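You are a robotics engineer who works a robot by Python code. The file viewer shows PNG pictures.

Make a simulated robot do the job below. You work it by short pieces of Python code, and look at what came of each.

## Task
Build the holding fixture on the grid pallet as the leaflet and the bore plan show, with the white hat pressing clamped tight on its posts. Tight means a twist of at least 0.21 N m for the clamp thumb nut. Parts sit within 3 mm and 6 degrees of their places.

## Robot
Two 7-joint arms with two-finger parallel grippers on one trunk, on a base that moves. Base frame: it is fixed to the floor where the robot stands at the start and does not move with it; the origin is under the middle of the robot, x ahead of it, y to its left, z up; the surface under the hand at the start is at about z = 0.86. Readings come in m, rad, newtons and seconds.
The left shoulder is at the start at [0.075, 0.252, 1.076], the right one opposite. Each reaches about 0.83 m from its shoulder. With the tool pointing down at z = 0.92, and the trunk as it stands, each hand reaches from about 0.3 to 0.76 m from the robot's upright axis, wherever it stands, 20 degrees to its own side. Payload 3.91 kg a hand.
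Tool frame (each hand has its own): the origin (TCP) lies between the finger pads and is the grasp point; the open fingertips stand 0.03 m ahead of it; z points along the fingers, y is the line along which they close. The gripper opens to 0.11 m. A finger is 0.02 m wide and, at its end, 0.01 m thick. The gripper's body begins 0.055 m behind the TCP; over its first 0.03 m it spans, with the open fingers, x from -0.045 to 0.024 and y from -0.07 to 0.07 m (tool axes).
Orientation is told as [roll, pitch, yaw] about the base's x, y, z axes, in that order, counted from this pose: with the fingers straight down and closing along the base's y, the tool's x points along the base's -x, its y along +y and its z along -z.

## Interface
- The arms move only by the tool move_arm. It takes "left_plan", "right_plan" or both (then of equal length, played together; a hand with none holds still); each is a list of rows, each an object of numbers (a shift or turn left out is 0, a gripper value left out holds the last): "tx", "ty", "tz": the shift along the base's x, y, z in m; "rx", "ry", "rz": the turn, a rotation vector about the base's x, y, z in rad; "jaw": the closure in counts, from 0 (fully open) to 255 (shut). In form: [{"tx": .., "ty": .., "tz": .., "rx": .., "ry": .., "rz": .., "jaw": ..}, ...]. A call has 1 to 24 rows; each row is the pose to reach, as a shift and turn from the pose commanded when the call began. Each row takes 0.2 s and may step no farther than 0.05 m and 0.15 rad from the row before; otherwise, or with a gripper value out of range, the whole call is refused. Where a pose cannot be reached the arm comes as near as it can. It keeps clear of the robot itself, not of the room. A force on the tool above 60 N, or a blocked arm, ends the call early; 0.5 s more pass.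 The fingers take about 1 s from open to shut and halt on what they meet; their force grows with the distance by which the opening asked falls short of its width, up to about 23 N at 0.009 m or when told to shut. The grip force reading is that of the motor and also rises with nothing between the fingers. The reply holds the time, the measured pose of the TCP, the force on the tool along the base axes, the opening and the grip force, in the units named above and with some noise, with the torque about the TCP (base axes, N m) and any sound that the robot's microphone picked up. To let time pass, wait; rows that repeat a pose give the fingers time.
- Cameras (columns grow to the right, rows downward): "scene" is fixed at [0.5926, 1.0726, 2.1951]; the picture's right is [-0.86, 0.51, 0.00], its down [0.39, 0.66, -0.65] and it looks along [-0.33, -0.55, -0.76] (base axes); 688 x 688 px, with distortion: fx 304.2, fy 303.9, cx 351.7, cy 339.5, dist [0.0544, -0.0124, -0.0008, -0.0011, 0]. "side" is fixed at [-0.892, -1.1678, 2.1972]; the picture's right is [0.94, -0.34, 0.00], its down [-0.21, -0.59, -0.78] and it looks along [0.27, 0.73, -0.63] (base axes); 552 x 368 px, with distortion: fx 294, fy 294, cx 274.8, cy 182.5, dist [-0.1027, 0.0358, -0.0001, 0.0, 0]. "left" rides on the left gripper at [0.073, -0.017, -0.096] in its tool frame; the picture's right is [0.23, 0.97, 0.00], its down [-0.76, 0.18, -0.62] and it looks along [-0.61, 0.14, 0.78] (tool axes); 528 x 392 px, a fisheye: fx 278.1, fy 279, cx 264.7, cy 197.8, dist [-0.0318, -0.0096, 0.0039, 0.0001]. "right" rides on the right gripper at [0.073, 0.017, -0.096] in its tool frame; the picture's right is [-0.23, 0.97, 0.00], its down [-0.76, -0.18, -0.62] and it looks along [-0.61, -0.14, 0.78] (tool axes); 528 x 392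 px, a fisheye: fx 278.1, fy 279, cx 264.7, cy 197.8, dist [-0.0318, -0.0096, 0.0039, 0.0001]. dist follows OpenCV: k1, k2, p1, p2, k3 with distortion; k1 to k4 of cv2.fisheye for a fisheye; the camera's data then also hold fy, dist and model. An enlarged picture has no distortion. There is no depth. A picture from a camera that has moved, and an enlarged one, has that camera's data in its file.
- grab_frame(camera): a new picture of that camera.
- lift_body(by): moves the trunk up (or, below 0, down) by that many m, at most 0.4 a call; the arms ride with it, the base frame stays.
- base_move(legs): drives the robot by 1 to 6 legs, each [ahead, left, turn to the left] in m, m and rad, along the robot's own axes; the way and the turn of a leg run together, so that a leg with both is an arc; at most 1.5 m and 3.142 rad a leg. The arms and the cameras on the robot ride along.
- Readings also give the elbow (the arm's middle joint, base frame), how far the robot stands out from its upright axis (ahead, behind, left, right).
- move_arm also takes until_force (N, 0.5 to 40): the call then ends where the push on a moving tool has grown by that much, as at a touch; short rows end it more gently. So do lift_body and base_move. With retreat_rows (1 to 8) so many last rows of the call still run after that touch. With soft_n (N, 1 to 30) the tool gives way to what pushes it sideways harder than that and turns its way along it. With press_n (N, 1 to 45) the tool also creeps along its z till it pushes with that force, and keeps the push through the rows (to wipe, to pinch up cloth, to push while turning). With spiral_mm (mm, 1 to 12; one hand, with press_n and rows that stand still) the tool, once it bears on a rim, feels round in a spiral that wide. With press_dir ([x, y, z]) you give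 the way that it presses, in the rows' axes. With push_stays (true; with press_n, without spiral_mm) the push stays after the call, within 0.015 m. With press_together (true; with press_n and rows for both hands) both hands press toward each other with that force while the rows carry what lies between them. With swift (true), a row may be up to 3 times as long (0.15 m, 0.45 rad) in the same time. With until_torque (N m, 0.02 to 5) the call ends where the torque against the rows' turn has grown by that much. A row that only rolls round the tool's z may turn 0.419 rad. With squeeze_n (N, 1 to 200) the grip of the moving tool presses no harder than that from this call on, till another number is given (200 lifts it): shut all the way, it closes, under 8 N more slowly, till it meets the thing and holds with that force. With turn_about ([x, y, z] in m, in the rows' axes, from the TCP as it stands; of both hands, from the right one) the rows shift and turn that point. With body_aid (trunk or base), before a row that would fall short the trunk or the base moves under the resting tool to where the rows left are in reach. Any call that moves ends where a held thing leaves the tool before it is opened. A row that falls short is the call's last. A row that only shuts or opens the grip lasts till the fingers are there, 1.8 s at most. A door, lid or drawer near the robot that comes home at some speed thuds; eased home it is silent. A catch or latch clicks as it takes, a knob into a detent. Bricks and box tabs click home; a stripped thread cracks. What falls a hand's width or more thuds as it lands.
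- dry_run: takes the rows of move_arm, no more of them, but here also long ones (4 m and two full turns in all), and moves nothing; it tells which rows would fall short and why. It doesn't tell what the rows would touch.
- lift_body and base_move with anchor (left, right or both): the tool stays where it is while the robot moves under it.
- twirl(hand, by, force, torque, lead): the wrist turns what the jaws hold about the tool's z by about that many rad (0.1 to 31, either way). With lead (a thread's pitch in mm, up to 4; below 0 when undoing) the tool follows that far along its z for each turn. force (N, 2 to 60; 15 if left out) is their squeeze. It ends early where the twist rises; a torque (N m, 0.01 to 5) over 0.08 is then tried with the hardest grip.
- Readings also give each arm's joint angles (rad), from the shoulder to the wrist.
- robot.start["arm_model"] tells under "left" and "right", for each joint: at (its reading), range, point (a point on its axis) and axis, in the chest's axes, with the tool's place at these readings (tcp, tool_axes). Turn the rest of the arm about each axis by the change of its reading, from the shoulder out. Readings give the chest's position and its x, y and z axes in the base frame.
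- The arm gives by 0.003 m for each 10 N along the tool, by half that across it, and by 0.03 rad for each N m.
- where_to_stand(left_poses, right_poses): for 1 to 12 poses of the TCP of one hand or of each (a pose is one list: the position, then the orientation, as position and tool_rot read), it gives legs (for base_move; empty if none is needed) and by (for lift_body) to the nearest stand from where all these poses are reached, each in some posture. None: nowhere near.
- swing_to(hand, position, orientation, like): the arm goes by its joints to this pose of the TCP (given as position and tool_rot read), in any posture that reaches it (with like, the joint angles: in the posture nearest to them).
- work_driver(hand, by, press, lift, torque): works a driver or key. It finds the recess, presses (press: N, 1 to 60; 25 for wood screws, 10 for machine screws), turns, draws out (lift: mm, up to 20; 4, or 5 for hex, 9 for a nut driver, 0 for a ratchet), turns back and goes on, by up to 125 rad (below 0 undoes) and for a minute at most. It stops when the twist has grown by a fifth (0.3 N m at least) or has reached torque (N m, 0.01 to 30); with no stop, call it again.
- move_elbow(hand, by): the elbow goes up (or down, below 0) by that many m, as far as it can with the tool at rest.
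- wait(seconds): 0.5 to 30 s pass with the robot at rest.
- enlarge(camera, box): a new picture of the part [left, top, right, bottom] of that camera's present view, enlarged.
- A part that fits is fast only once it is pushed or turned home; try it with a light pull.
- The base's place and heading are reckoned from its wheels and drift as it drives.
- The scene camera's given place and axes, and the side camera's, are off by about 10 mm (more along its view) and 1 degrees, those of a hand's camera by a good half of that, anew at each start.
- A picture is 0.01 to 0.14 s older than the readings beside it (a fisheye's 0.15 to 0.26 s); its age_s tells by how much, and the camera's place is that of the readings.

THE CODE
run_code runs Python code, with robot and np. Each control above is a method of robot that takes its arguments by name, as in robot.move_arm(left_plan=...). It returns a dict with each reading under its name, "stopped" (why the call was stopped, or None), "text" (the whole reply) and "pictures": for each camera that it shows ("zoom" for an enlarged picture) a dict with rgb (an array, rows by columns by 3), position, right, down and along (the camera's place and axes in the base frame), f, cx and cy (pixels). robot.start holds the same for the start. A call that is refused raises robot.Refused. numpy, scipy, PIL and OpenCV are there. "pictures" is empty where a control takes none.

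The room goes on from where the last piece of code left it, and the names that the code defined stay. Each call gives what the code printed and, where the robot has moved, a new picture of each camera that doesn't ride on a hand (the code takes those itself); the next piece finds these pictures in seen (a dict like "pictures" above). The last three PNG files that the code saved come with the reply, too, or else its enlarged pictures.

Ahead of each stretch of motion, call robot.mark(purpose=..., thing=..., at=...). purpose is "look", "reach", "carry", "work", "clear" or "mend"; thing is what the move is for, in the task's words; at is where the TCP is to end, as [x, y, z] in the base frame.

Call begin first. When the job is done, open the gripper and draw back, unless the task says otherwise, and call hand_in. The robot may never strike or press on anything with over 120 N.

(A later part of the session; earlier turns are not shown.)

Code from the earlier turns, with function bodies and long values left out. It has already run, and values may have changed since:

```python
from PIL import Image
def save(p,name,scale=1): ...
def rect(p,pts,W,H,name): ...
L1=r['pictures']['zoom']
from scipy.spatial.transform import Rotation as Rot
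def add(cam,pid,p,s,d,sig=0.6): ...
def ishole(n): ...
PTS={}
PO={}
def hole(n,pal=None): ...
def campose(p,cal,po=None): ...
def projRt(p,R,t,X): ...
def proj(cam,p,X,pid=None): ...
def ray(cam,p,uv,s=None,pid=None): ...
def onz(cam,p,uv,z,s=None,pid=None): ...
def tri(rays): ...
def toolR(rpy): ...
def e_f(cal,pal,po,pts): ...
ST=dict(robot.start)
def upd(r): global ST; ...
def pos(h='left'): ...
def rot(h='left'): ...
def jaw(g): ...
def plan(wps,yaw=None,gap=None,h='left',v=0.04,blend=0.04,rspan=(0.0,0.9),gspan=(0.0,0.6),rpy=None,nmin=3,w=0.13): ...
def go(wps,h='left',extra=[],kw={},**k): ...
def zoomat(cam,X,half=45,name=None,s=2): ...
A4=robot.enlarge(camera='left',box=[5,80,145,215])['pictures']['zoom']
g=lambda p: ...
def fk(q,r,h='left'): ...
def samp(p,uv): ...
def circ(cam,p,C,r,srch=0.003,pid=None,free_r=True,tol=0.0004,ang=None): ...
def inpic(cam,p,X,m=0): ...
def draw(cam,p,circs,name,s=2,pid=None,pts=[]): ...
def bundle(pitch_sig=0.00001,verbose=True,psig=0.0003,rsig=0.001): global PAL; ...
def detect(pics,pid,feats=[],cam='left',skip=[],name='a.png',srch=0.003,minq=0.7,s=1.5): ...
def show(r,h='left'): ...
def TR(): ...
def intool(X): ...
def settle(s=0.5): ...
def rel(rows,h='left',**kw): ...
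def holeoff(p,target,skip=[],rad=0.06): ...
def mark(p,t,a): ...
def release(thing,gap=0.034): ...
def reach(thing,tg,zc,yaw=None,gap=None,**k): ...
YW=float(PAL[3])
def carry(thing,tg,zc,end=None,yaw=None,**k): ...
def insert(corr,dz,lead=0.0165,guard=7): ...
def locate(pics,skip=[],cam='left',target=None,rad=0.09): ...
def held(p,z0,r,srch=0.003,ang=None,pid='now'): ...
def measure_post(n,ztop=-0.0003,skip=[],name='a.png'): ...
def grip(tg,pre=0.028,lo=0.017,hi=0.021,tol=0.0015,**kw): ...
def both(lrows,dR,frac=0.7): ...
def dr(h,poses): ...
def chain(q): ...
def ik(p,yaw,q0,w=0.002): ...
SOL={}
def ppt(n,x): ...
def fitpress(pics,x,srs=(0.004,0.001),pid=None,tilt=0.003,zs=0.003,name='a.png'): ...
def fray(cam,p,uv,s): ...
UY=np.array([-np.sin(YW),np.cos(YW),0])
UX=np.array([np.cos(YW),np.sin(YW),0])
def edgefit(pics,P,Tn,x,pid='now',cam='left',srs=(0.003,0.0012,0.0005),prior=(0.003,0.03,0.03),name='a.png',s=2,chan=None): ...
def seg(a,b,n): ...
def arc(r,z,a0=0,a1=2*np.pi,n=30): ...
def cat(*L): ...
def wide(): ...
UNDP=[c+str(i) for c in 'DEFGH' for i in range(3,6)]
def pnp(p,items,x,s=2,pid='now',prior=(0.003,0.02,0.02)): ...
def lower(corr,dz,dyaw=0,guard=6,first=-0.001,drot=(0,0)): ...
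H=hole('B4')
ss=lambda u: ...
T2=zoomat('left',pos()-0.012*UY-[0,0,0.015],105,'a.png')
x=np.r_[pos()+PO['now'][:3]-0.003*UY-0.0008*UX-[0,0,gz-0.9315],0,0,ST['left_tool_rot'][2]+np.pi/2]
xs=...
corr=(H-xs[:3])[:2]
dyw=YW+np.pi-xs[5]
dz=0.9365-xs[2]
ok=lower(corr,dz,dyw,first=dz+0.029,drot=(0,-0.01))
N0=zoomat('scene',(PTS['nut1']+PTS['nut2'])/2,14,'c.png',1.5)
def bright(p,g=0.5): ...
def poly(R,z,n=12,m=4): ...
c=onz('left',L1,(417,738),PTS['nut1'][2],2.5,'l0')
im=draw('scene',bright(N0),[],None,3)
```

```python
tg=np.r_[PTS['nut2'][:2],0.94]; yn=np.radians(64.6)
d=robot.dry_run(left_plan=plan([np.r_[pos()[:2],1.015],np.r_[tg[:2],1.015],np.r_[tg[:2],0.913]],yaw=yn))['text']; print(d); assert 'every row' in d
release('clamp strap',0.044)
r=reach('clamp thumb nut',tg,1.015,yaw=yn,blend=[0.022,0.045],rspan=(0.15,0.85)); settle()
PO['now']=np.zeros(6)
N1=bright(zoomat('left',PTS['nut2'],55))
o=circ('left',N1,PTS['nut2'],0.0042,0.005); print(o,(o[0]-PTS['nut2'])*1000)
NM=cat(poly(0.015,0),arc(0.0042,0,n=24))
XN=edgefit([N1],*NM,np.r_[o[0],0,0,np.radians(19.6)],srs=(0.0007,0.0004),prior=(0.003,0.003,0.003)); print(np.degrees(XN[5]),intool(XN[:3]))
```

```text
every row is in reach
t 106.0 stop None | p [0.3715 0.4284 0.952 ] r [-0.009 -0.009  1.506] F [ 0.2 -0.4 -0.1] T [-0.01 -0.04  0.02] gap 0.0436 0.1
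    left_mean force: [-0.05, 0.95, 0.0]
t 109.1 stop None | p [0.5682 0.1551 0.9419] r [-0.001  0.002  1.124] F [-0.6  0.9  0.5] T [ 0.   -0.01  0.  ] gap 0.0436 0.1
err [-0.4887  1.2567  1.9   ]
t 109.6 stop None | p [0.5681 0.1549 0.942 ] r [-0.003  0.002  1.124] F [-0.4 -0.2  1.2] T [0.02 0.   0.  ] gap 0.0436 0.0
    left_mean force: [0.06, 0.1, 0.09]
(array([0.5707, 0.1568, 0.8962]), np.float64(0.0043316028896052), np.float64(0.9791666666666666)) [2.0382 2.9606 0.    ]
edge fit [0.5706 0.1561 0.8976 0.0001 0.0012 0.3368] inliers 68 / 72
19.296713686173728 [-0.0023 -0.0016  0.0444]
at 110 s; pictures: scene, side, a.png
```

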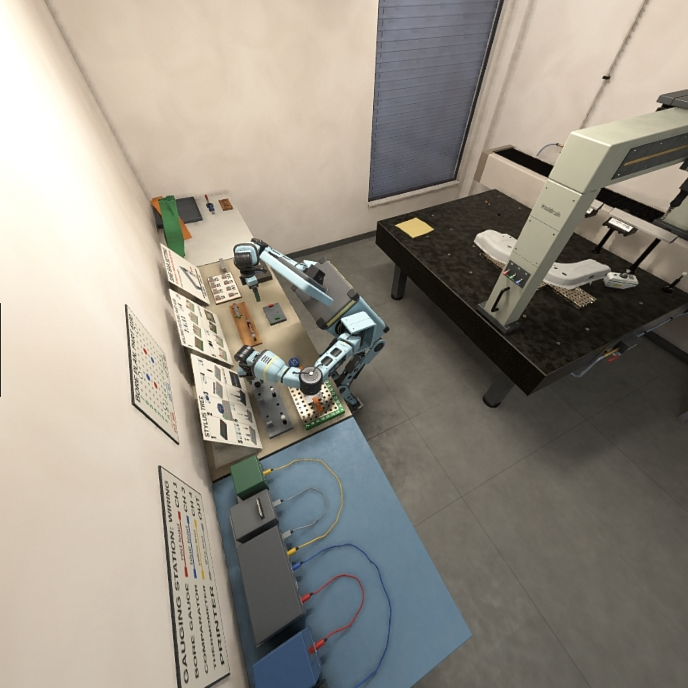

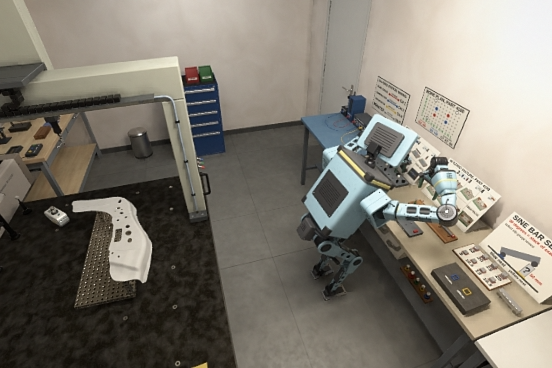

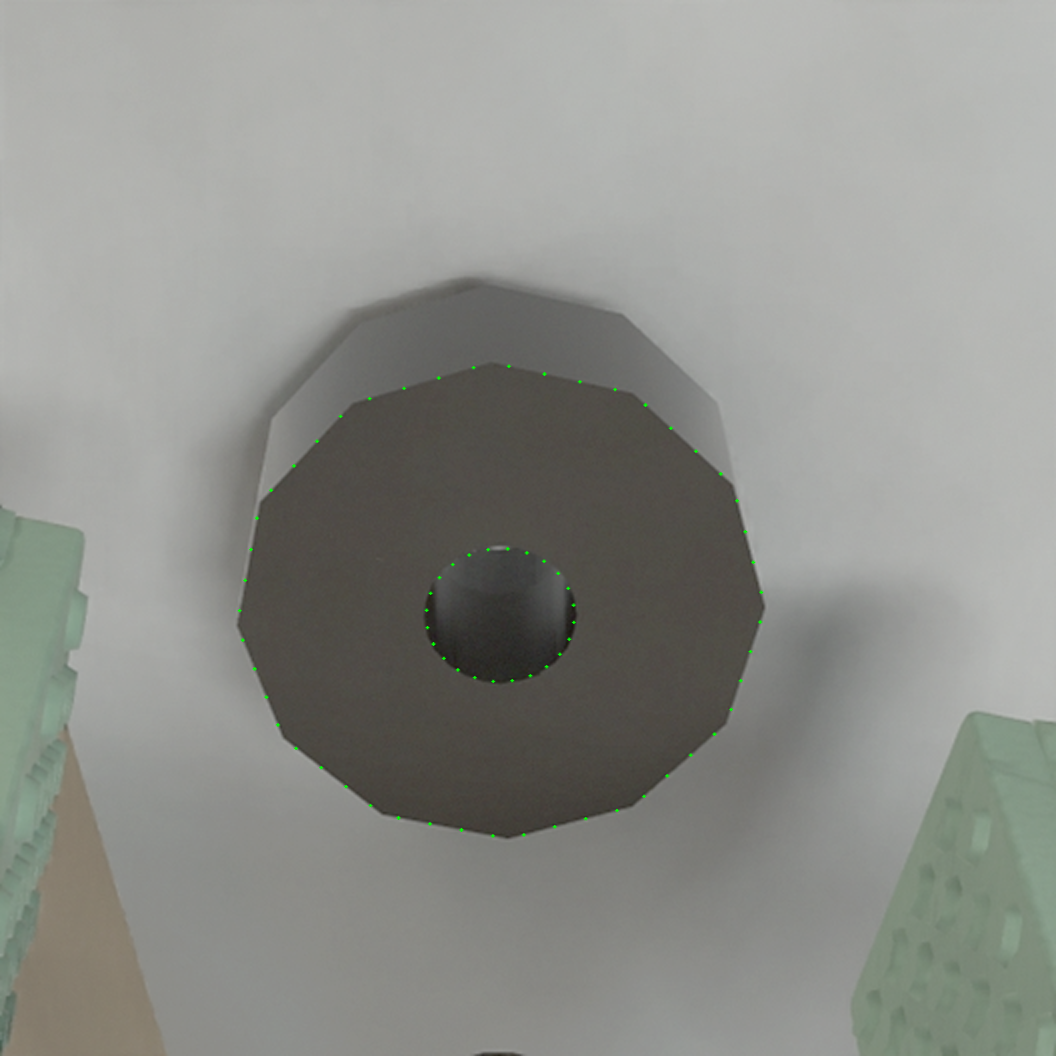

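```python
AX=np.array([-0.001,-0.0003])
def nutgrab(XN,yn):
    q=intool(XN[:3]); d=TR()@np.r_[q[:2]-AX,0]; tg=pos()+np.r_[d[:2],-(q[2]-0.018)]
    mark('reach','clamp thumb nut',tg)
    r=go([tg+[0,0,0.014],tg],yaw=yn,v=0.015,blend=0.006); print((pos()-tg)*1000)
    grip(tg,pre=0.036,lo=0.026,hi=0.031)
nutgrab(XN,yn)
gz=pos()[2]; H=hole('B4'); tg=np.r_[H[:2],0.9528+0.035+0.006]
r=carry('clamp thumb nut',tg,1.018,end=tg-[0,0,0.007],yaw=1.6,blend=[0.05,0.018],v=0.04)
def measure_nut(n,rel_yaw):
    H=hole(n); WS=wide(); locate(WS,UNDP+['A4','C4','J4','L4'])
    c=pos()+PO['now'][:3]+TR()@np.r_[AX,0.018]
    N1=bright(zoomat('left',c,62)); o=circ('left',N1,c,0.00428,0.004,pid='now')
    X=edgefit([N1],*NM,np.r_[o[0],0,0,ST['left_tool_rot'][2]+rel_yaw],srs=(0.0009,0.0005,0.0004),prior=(0.003,0.01,0.01))
    q=intool(X[:3]-PO['now'][:3]); print('in tool',q*1000,'corr',(H-X[:3])[:2]*1000,'bottom over stud',(X[2]-0.017-0.9528)*1000)
    return X
NM=cat(poly(0.015,0),arc(0.00428,0,n=24))
XN=measure_nut('B4',np.radians(15)); print(ST['left_joint angles'])
```

```text
t 110.8 stop None | p [0.5721 0.1557 0.9146] r [0.003 0.002 1.131] F [ 0.1  0.1 -0.5] T [0.   0.02 0.  ] gap 0.0436 0.1
[ 2.2857  0.2159 -0.9749]
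t 111.5 stop None | p [0.5673 0.1542 0.9142] r [0.003 0.002 1.129] F [-0.4  0.2  0.8] T [ 0.02 -0.04  0.  ] gap 0.0272 22.6
t 114.7 stop None | p [0.3731 0.4301 0.9923] r [ 0.    -0.002  1.598] F [-0.7 -0.5  0.1] T [0.02 0.02 0.  ] gap 0.0272 23.3
t 115.2 stop None | p [0.3732 0.4302 0.9925] r [-0.001 -0.003  1.601] F [-0.2  0.5 -0.8] T [0.04 0.02 0.02] gap 0.0272 22.9
    left_mean force: [0.1, 0.12, -1.08]
err [ 1.1974  2.2152 -1.3   ]
located with 4 holes [ 0.6  -2.77 -0.52 -1.75  0.35  1.22] rms px 0.03
edge fit [ 0.3744  0.4283  0.9741 -0.0046 -0.0053  1.9051] inliers 44 / 72
in tool [-0.7865 -0.6075 17.85  ] corr [-2.3993 -0.3032] bottom over stud 4.337190780032252
[2.316, 1.511, -1.401, 2.129, 1.777, -1.869, 2.25]
at 115 s; pictures: scene, side, a.png
```

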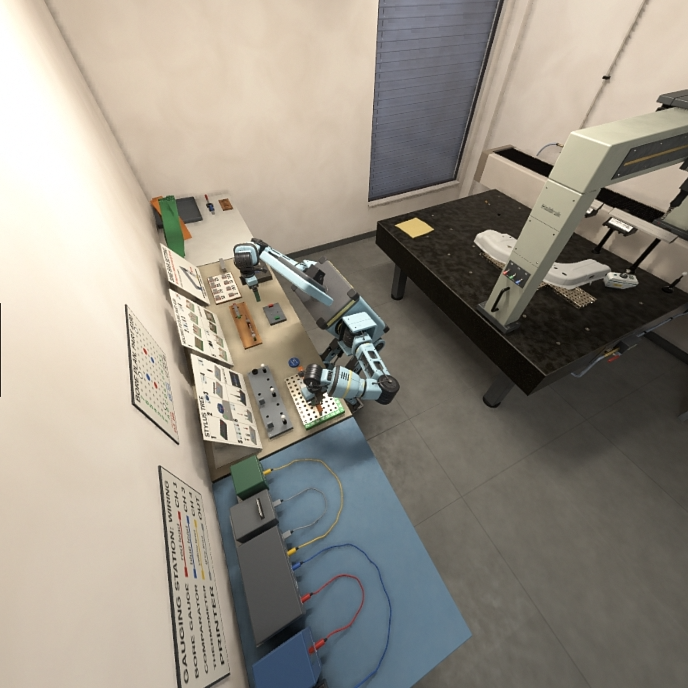

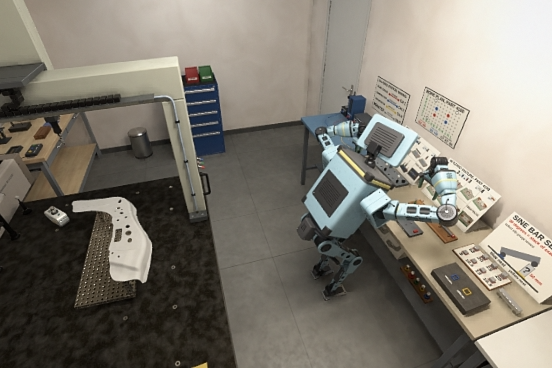

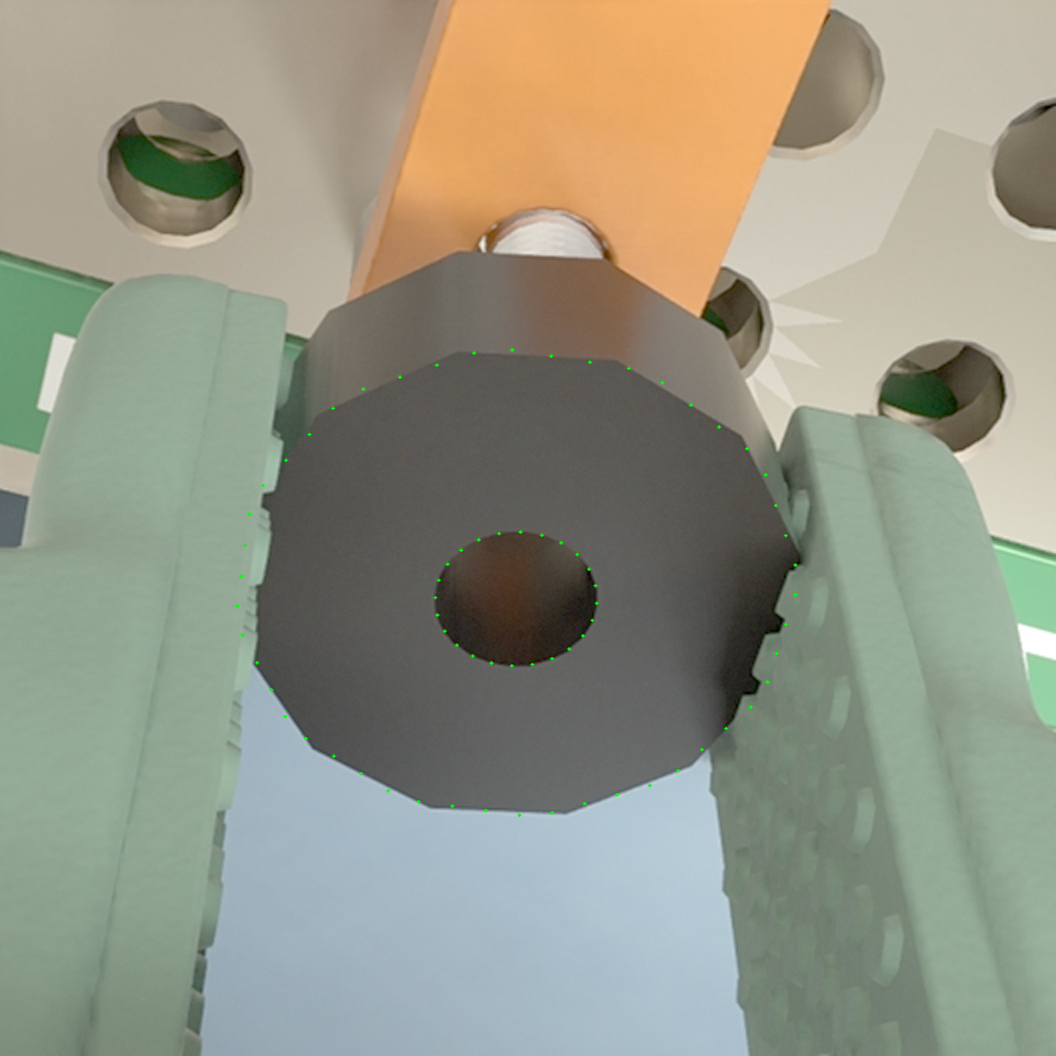

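```python
def measure_nut(n):
    H=hole(n); WS=wide()+[zoomat('left',H,130),zoomat('left',H+0.055*UX,70),zoomat('left',H-0.055*UX,70)]; locate(WS,UNDP+['A4','C4','J4','L4'])
    c=pos()+PO['now'][:3]+TR()@np.r_[AX,0.018]
    N1=bright(zoomat('left',c,62)); o=circ('left',N1,c,0.00428,0.004,pid='now')
    best=None
    for a in np.radians(np.arange(0,30,1.0)):
        P,_=poly(0.015,0,m=8); Rz=Rot.from_euler('z',a)
        sc=np.nansum(np.minimum(30,np.linalg.norm(samp(N1,proj('left',N1,o[0]+Rz.apply(P*1.012),'now'))-samp(N1,proj('left',N1,o[0]+Rz.apply(P*0.988),'now')),axis=-1)))
        if best is None or sc>best[0]: best=(sc,a)
    X=edgefit([N1],*NM,np.r_[o[0],0,0,best[1]],srs=(0.0006,0.0004),prior=(0.003,0.01,0.01))
    q=intool(X[:3]-PO['now'][:3]); print('in tool',q*1000,'corr',(H-X[:3])[:2]*1000,'bottom over stud',(X[2]-0.017-0.9528)*1000)
    return X
XN=measure_nut('B4')
```

```text
located with 16 holes [ 0.65 -2.74 -0.51 -1.97  0.55  1.14] rms px 0.07
edge fit [ 0.3745  0.4282  0.9743  0.0039 -0.0015  0.4499] inliers 59 / 72
in tool [-0.6762 -0.6144 17.7148] corr [-2.4535 -0.2209] bottom over stud 4.474025002938475
at 115 s; pictures: a.png
```

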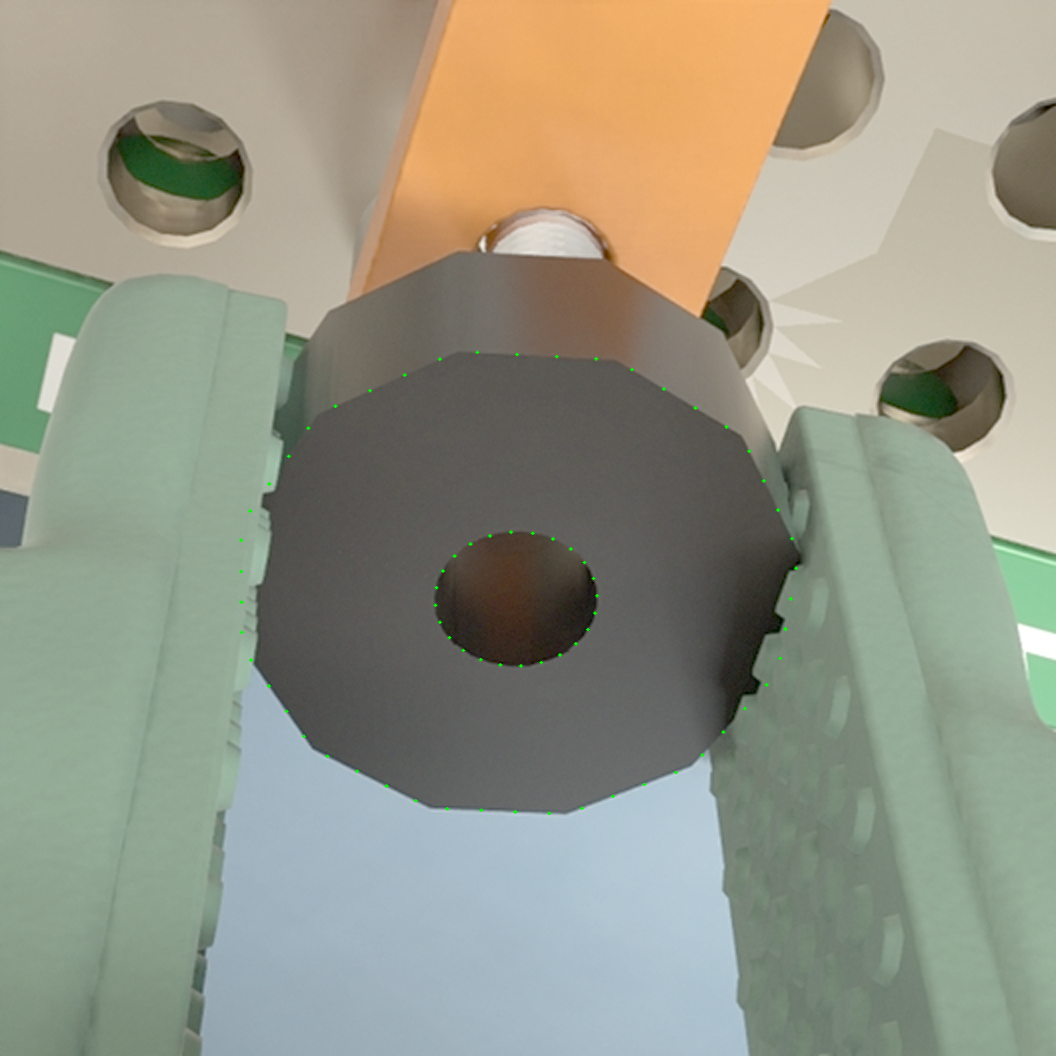

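```python
c=(H-XN[:3])[:2]
r=rel([dict(tx=c[0]*0.9,ty=c[1],tz=-0.001),dict(tx=c[0]*0.9,ty=c[1],tz=-0.0025)]); settle()
XN=measure_nut('B4'); c=(H-XN[:3])[:2]
if np.abs(c).max()<0.001:
    zb=pos()[2]-(XN[2]-0.017-0.9528)
    r=rel([dict(tx=c[0],ty=c[1],tz=-0.001),dict(tx=c[0],ty=c[1],tz=-0.004),dict(tx=c[0],ty=c[1],tz=-0.007),dict(tx=c[0],ty=c[1],tz=-0.018)],until_force=4)
    print('depth on stud',(zb-pos()[2])*1000)
    XN=measure_nut('B4')
```

```text
t 115.9 stop None | p [0.3705 0.4302 0.9911] r [-0.001 -0.003  1.601] F [ 0.8 -0.9 -0.5] T [-0.03 -0.03  0.01] gap 0.0272 23.4
t 116.4 stop None | p [0.3705 0.4302 0.9911] r [-0.001 -0.003  1.601] F [ 1.2 -0.7 -0.1] T [ 0.02 -0.04  0.  ] gap 0.0272 22.6
    left_mean force: [0.09, -0.18, -0.74]
located with 18 holes [ 0.49 -1.22  0.31 -1.49  0.72  1.46] rms px 0.09
edge fit [ 0.3719  0.4288  0.9729  0.0033 -0.0036  0.4488] inliers 60 / 72
in tool [ 0.2609 -0.8426 18.5526] corr [ 0.1484 -0.8209] bottom over stud 3.056180784553275
t 118.2 stop stopped in row 4 (left hand): the force on the tool changed by as much as was asked; the commanded pose now lies on the row's line, as far along as the tool got | p [0.3714 0.4295 0.9777] r [-0.001 -0.003  1.601] F [0.2 0.1 0.3] T [-0.01 -0.04  0.01] gap 0.0272 23.1
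    stopped in row 4 (left hand): the force on the tool changed by as much as was asked; the commanded pose now lies on the row's line, as far along as the tool got
depth on stud 10.343819215446693
located with 17 holes [ 1.4  -2.09  0.38 -0.42  1.06  0.42] rms px 0.08
edge fit [0.372  0.4279 0.959  0.     0.0021 0.4487] inliers 51 / 72
in tool [-0.4688  0.8034 19.047 ] corr [0.0004 0.0747] bottom over stud -10.766095893598337
at 118 s; pictures: scene, side, a.png
```

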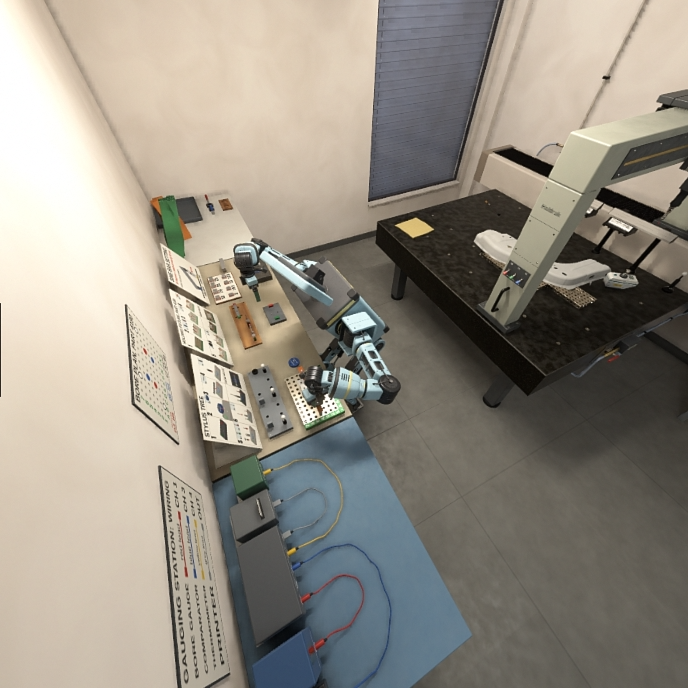

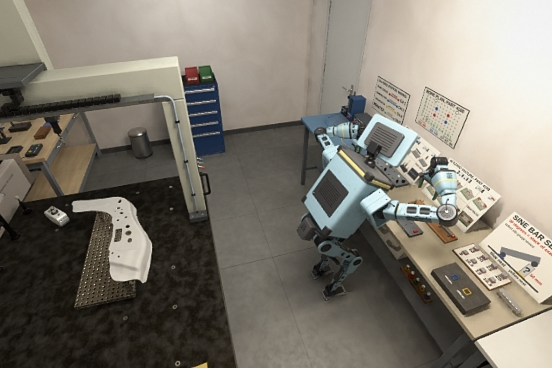

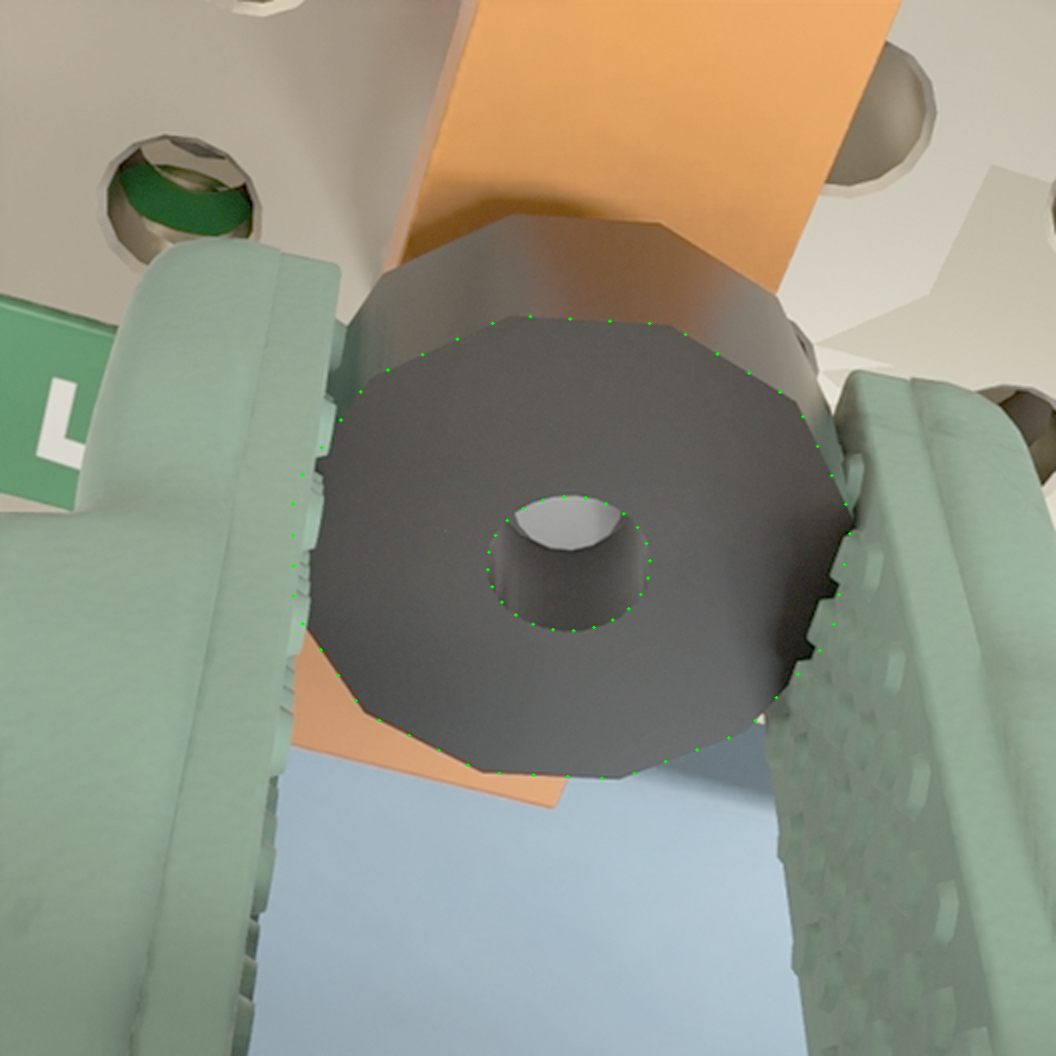

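```python
mark('work','clamp thumb nut',np.r_[H[:2],0.9725])
z0=XN[2]
r=upd(robot.twirl(hand='left',by=6.28,lead=1.25,torque=0.29)); show(r); print(r['left_joint angles'])
settle()
XN=measure_nut('B4'); print('travel',(z0-XN[2])*1000)
```

```text
t 130.7 stop None | p [0.3711 0.4271 0.9755] r [ 0.003  0.001 -1.536] F [-0.9  0.7 -0.5] T [ 0.01 -0.02  0.01] gap 0.0427 0.1
    left_mean force: [0.2, -0.24, -0.13]
    fingers rolled: 6.283
    strokes: 3
[1.768, 1.518, -0.888, 2.159, 1.74, -1.852, -0.878]
t 131.2 stop None | p [0.3711 0.4271 0.9755] r [ 0.003  0.001 -1.536] F [0.1 0.2 1. ] T [-0.01 -0.02  0.  ] gap 0.0427 0.1
    left_mean force: [-0.15, 0.06, -0.13]
located with 34 holes [ 1.23  1.08 -0.12  0.91 -1.25  0.99] rms px 0.09
edge fit [ 0.372   0.428   0.9576 -0.002   0.0017  0.4357] inliers 65 / 72
in tool [-0.2311 -0.3947 17.7815] corr [0.0039 0.0272] bottom over stud -12.204986975490883
travel 1.438891081892546
at 131 s; pictures: scene, side, a.png
```

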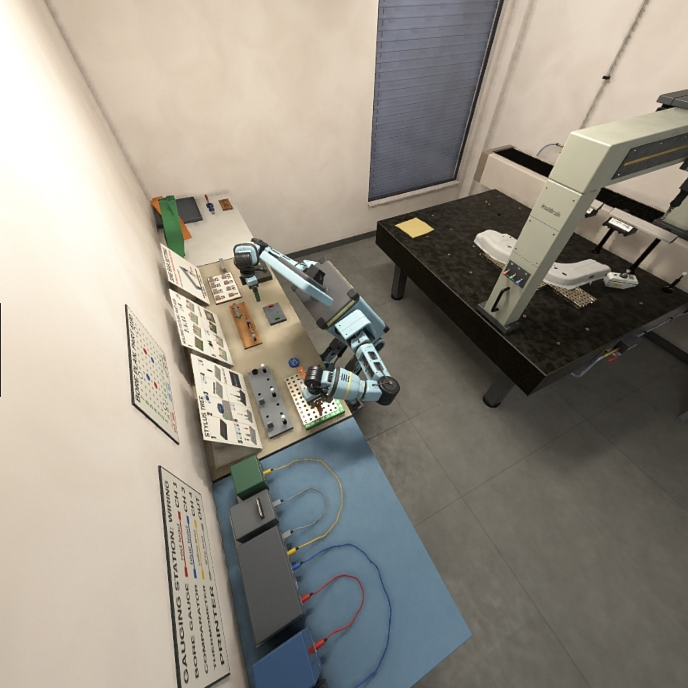

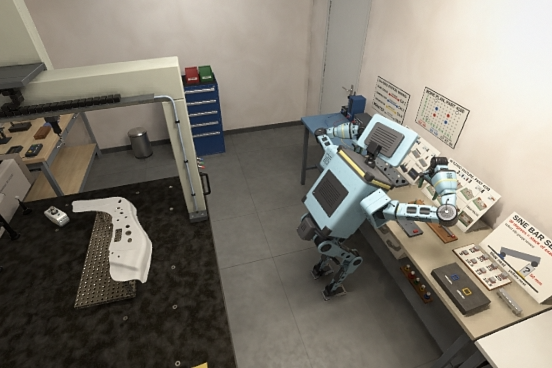

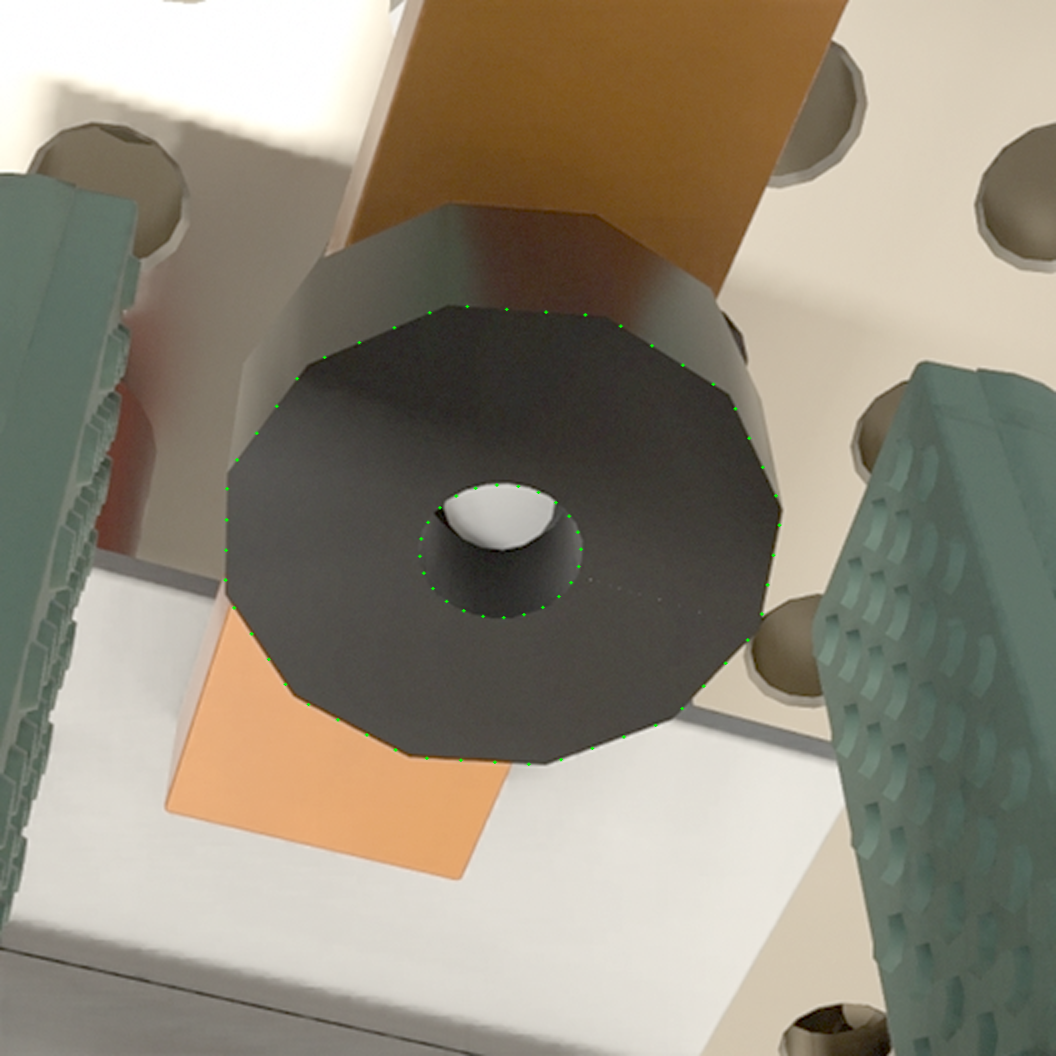

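```python
r=upd(robot.twirl(hand='left',by=26,lead=1.25,torque=0.29)); show(r); print(r['left_joint angles'])
settle()
XN=measure_nut('B4'); print('travel',(z0-XN[2])*1000)
```

```text
t 181.9 stop the twist at the wrist rose to the torque asked for | p [0.3701 0.4277 0.9719] r [-0.001 -0.012 -1.972] F [-0.2 -0.7 -0.9] T [ 0.   -0.01  0.  ] gap 0.0432 0.2
    left_mean force: [-0.21, 0.09, -0.6]
    fingers rolled: 19.216
    strokes: 9
    stopped: the twist at the wrist rose to the torque asked for
[1.131, 1.415, -0.19, 2.155, 1.693, -1.967, -1.3]
t 182.4 stop None | p [0.3701 0.4278 0.9719] r [-0.001 -0.012 -1.972] F [-1.1  1.  -0.6] T [-0.02  0.01  0.04] gap 0.0432 0.0
    left_mean force: [0.07, -0.03, -0.36]
located with 42 holes [ 2.11  1.36  0.34 -0.37 -0.84 -0.35] rms px 0.08
edge fit [ 0.372   0.4281  0.954   0.0008 -0.0019  0.5049] inliers 65 / 72
in tool [-0.7992  0.2217 18.2462] corr [ 0.0016 -0.1543] bottom over stud -15.797133841944033
travel 5.031037948345696
at 182 s; pictures: scene, side, a.png
```

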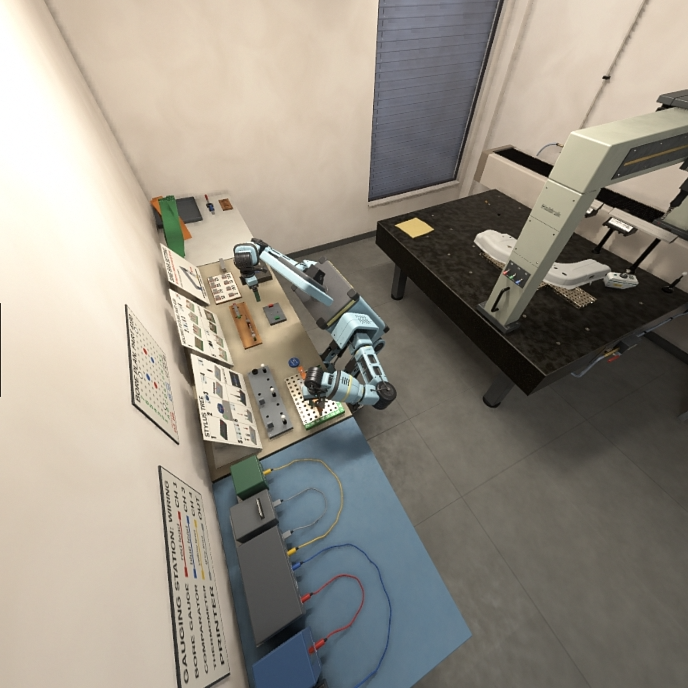

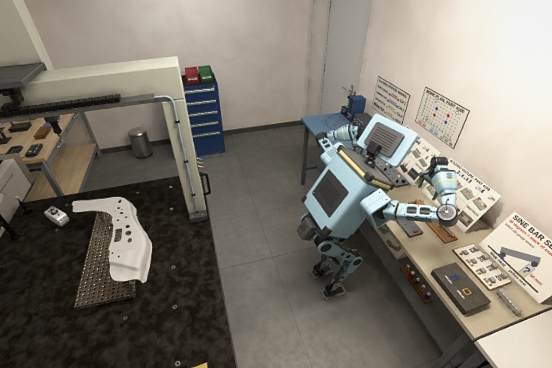

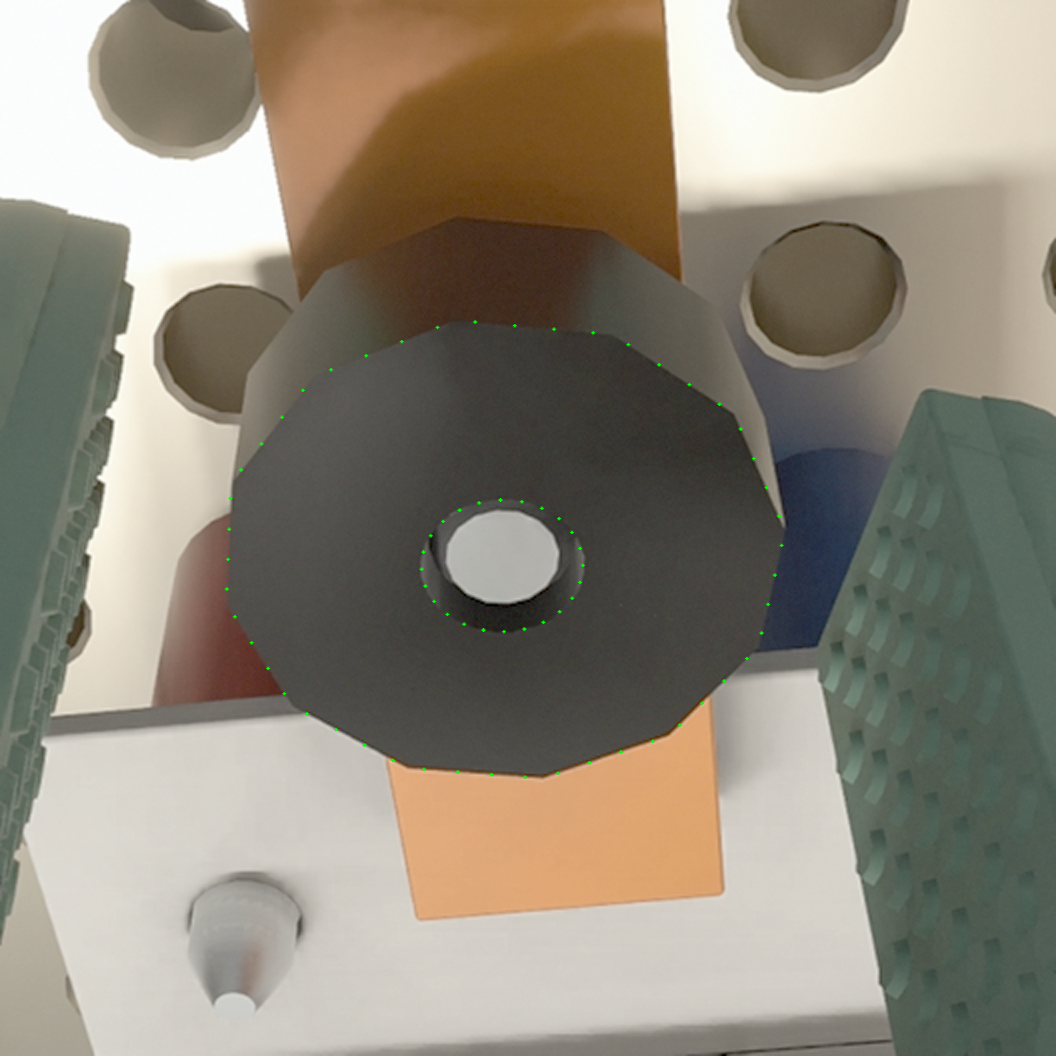

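```python
qn=np.array(ST['left_joint angles']); print(ST['left_elbow'])
N0=zoomat('scene',PTS['nut1'],10); o=circ('scene',bright(N0),PTS['nut1'],0.0043,0.004); print(o)
yn=-0.37; tg=np.r_[PTS['nut1'][:2],0.94]
print(robot.dry_run(left_plan=plan([np.r_[pos()[:2],1.02],np.r_[tg[:2],1.02],np.r_[tg[:2],0.913]],yaw=yn))['text'])
print(robot.dry_run(left_plan=plan([np.r_[pos()[:2],1.02],[0.40,0.39,1.03]],yaw=-1.6))['text'])
qa,e=ik(np.r_[pos()[:2],1.02],-1.9,qn); print(qa,e)
qb,e=ik(np.r_[tg[:2],1.02],yn,SOL['nut1']+[0.15,0,0.1,0,0.15,0,-0.3]); print(qb,e)
for u in np.linspace(0,1,9):
    q=qa+(qb-qa)*u; a,R=fk(q,ST); print(' ',round(u,2),np.round(a,3),np.round(R[:,2],2),np.round(chain(q)[3],2))
```

```text
[0.1317, 0.5797, 1.0403]
(array([0.5543, 0.0755, 0.8964]), np.float64(0.0038858427694098544), np.float64(0.8958333333333334))
every row is in reach
every row is in reach
[ 2.0067  1.4718 -0.9837  2.1097  1.816  -1.9771 -1.2148] 8.670522961046364e-05
[ 2.5276  0.3126 -1.7592  1.3977  1.9582 -1.5827  0.6808] 1.5968716022212116e-06
  0.0 [0.37  0.428 1.02 ] [ 0. -0. -1.] [0.14 0.58 1.08]
  0.12 [0.409 0.39  1.016] [-0.01 -0.08 -1.  ] [0.18 0.57 1.08]
  0.25 [0.443 0.347 1.015] [-0.04 -0.13 -0.99] [0.23 0.55 1.09]
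  0.38 [0.473 0.301 1.015] [-0.06 -0.16 -0.99] [0.27 0.53 1.1 ]
  0.5 [0.497 0.254 1.016] [-0.08 -0.16 -0.98] [0.3  0.49 1.11]
  0.62 [0.516 0.206 1.017] [-0.09 -0.14 -0.99] [0.33 0.46 1.13]
  0.75 [0.532 0.16  1.018] [-0.08 -0.11 -0.99] [0.36 0.42 1.15]
  0.88 [0.544 0.116 1.019] [-0.05 -0.06 -1.  ] [0.37 0.37 1.17]
  1.0 [0.554 0.075 1.02 ] [-0. -0. -1.] [0.38 0.33 1.2 ]
at 182 s; pictures: scene, side, 332_zoom.png
```

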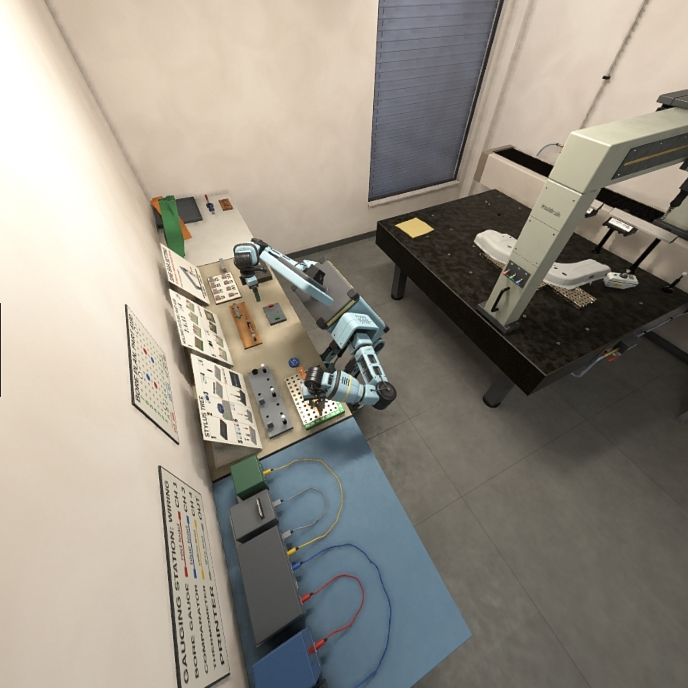

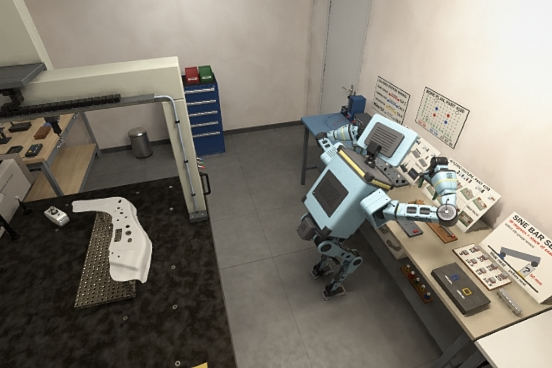

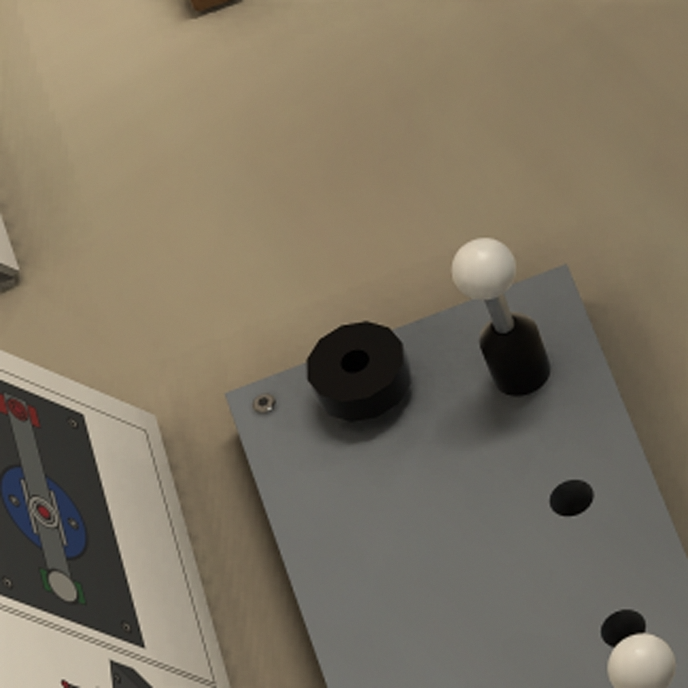

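```python
mark('reach','clamp thumb nut',np.r_[tg[:2],0.914])
r=go([np.r_[pos()[:2],1.022],np.r_[tg[:2],1.022],np.r_[tg[:2],0.99]],yaw=yn,blend=[0.022,0.03],rspan=(0.06,0.95),w=0.145); print(r['left_joint angles'],r['left_elbow'])
assert not r['stopped'] and r['left_elbow'][2]>1.11
r=go([tg],yaw=yn,v=0.025); settle(); print(ST['left_elbow'])
PO['now']=np.zeros(6)
def fitnut(c,half=55,sr=0.005,prior=(0.003,0.003,0.003)):
    N1=bright(zoomat('left',c,half)); o=circ('left',N1,c,0.00428,sr,pid='now'); best=None
    for a in np.radians(np.arange(0,30,1.0)):
        P,_=poly(0.015,0,m=8); Rz=Rot.from_euler('z',a)
        sc=np.nansum(np.minimum(30,np.linalg.norm(samp(N1,proj('left',N1,o[0]+Rz.apply(P*1.012),'now'))-samp(N1,proj('left',N1,o[0]+Rz.apply(P*0.988),'now')),axis=-1)))
        if best is None or sc>best[0]: best=(sc,a)
    return edgefit([N1],*NM,np.r_[o[0],0,0,best[1]],srs=(0.0007,0.0004),prior=prior)
XN=fitnut(PTS['nut1']); print(np.degrees(XN[5]),intool(XN[:3]))
```

```text
t 186.2 stop None | p [0.553  0.0743 0.9908] r [ 0.004 -0.004 -0.366] F [0.5 0.4 0.5] T [ 0.    0.01 -0.05] gap 0.0432 0.1
[2.323, 0.34, -1.536, 1.443, 1.742, -1.695, 0.749] [0.3935, 0.334, 1.1406]
t 187.6 stop None | p [0.5566 0.0757 0.9382] r [-0.003  0.006 -0.366] F [-0.3 -0.1  0.6] T [ 0.03  0.01 -0.03] gap 0.0432 0.1
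t 188.1 stop None | p [0.5564 0.0755 0.9384] r [-0.005  0.004 -0.368] F [-0.2 -0.6  0. ] T [ 0.03  0.01 -0.03] gap 0.0432 0.0
    left_mean force: [0.06, -0.23, 0.04]
[0.3958, 0.3386, 1.1138]
edge fit [ 0.5554  0.0754  0.8973 -0.0007 -0.0006  0.4645] inliers 70 / 72
26.613347353795188 [ 0.0007 -0.0003  0.0411]
at 188 s; pictures: scene, side, a.png
```

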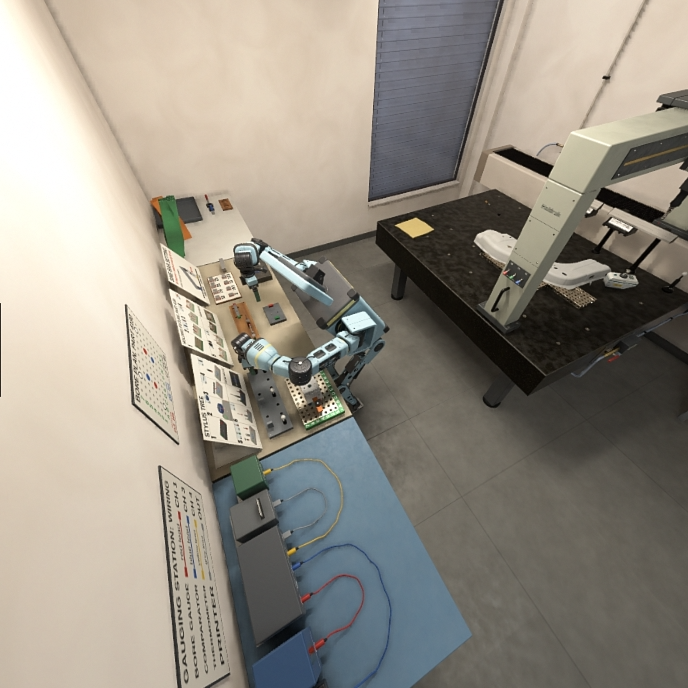

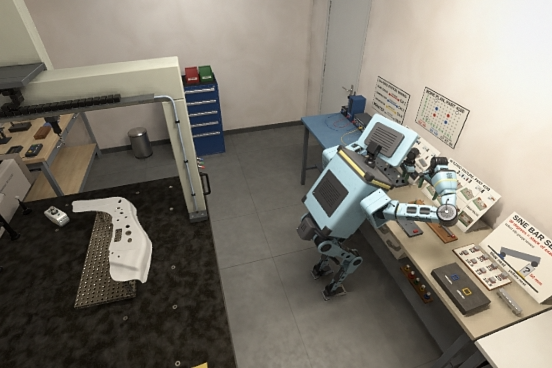

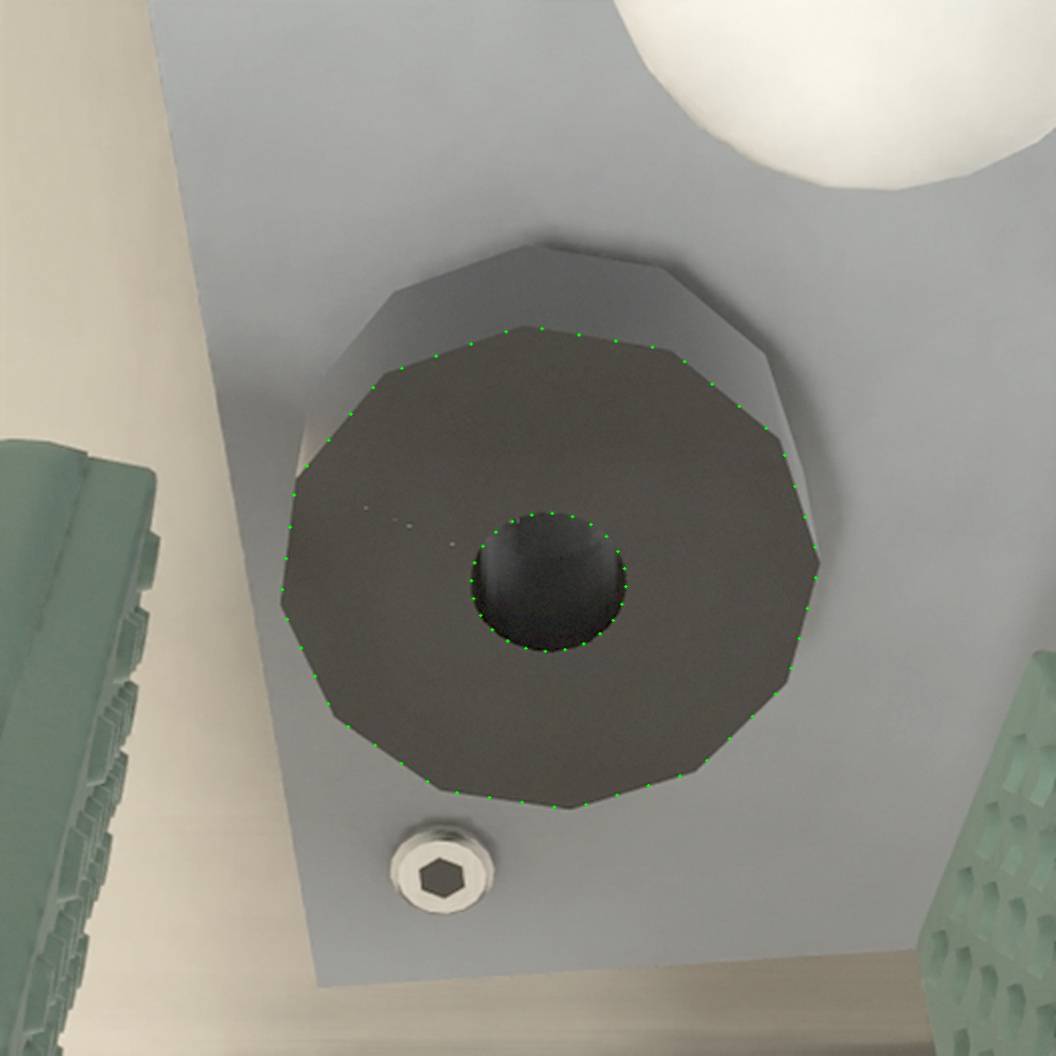

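```python
AX=np.array([-0.0005,0.0])
nutgrab(XN,np.radians(-20))
H=hole('K4'); tg=np.r_[H[:2],0.9528+0.035+0.0065]
r=carry('clamp thumb nut',tg,1.018,end=tg-[0,0,0.017],yaw=0.5,blend=[0.03,0.018],v=0.04)
XN=measure_nut('K4'); print(ST['left_joint angles'])
```

```text
t 189.0 stop None | p [0.5562 0.0742 0.9164] r [ 0.003  0.004 -0.358] F [-0.5  0.2  0.3] T [-0.01 -0.03  0.01] gap 0.0432 0.2
[ 1.0405 -1.4751  1.102 ]
t 189.8 stop None | p [0.5561 0.0741 0.9167] r [ 0.004  0.002 -0.354] F [-0.1  0.8  0.3] T [-0.01  0.01  0.01] gap 0.0271 22.6
    left_mean force: [0.09, 0.26, 0.17]
t 193.0 stop None | p [0.3588 0.2269 0.9962] r [-0.002 -0.002  0.499] F [-0.7 -0.3 -1. ] T [0.03 0.01 0.03] gap 0.0271 23.2
t 193.5 stop None | p [0.359  0.2268 0.9964] r [-0.002 -0.002  0.499] F [ 0.3  1.  -0.8] T [ 0.    0.   -0.01] gap 0.0271 22.9
    left_mean force: [0.11, -0.45, -0.57]
err [-0.0392 -1.5908  2.1   ]
located with 12 holes [-1.9  -0.38 -0.13 -1.1   0.87  3.11] rms px 0.12
edge fit [ 0.3582  0.2278  0.976  -0.0012 -0.0021  0.1328] inliers 45 / 72
in tool [-1.5976  0.6853 20.2399] corr [0.8107 0.6232] bottom over stud 6.233932396349506
[2.445, 1.012, -1.499, 2.339, 1.932, -1.695, 1.854]
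at 194 s; pictures: scene, side, a.png
```

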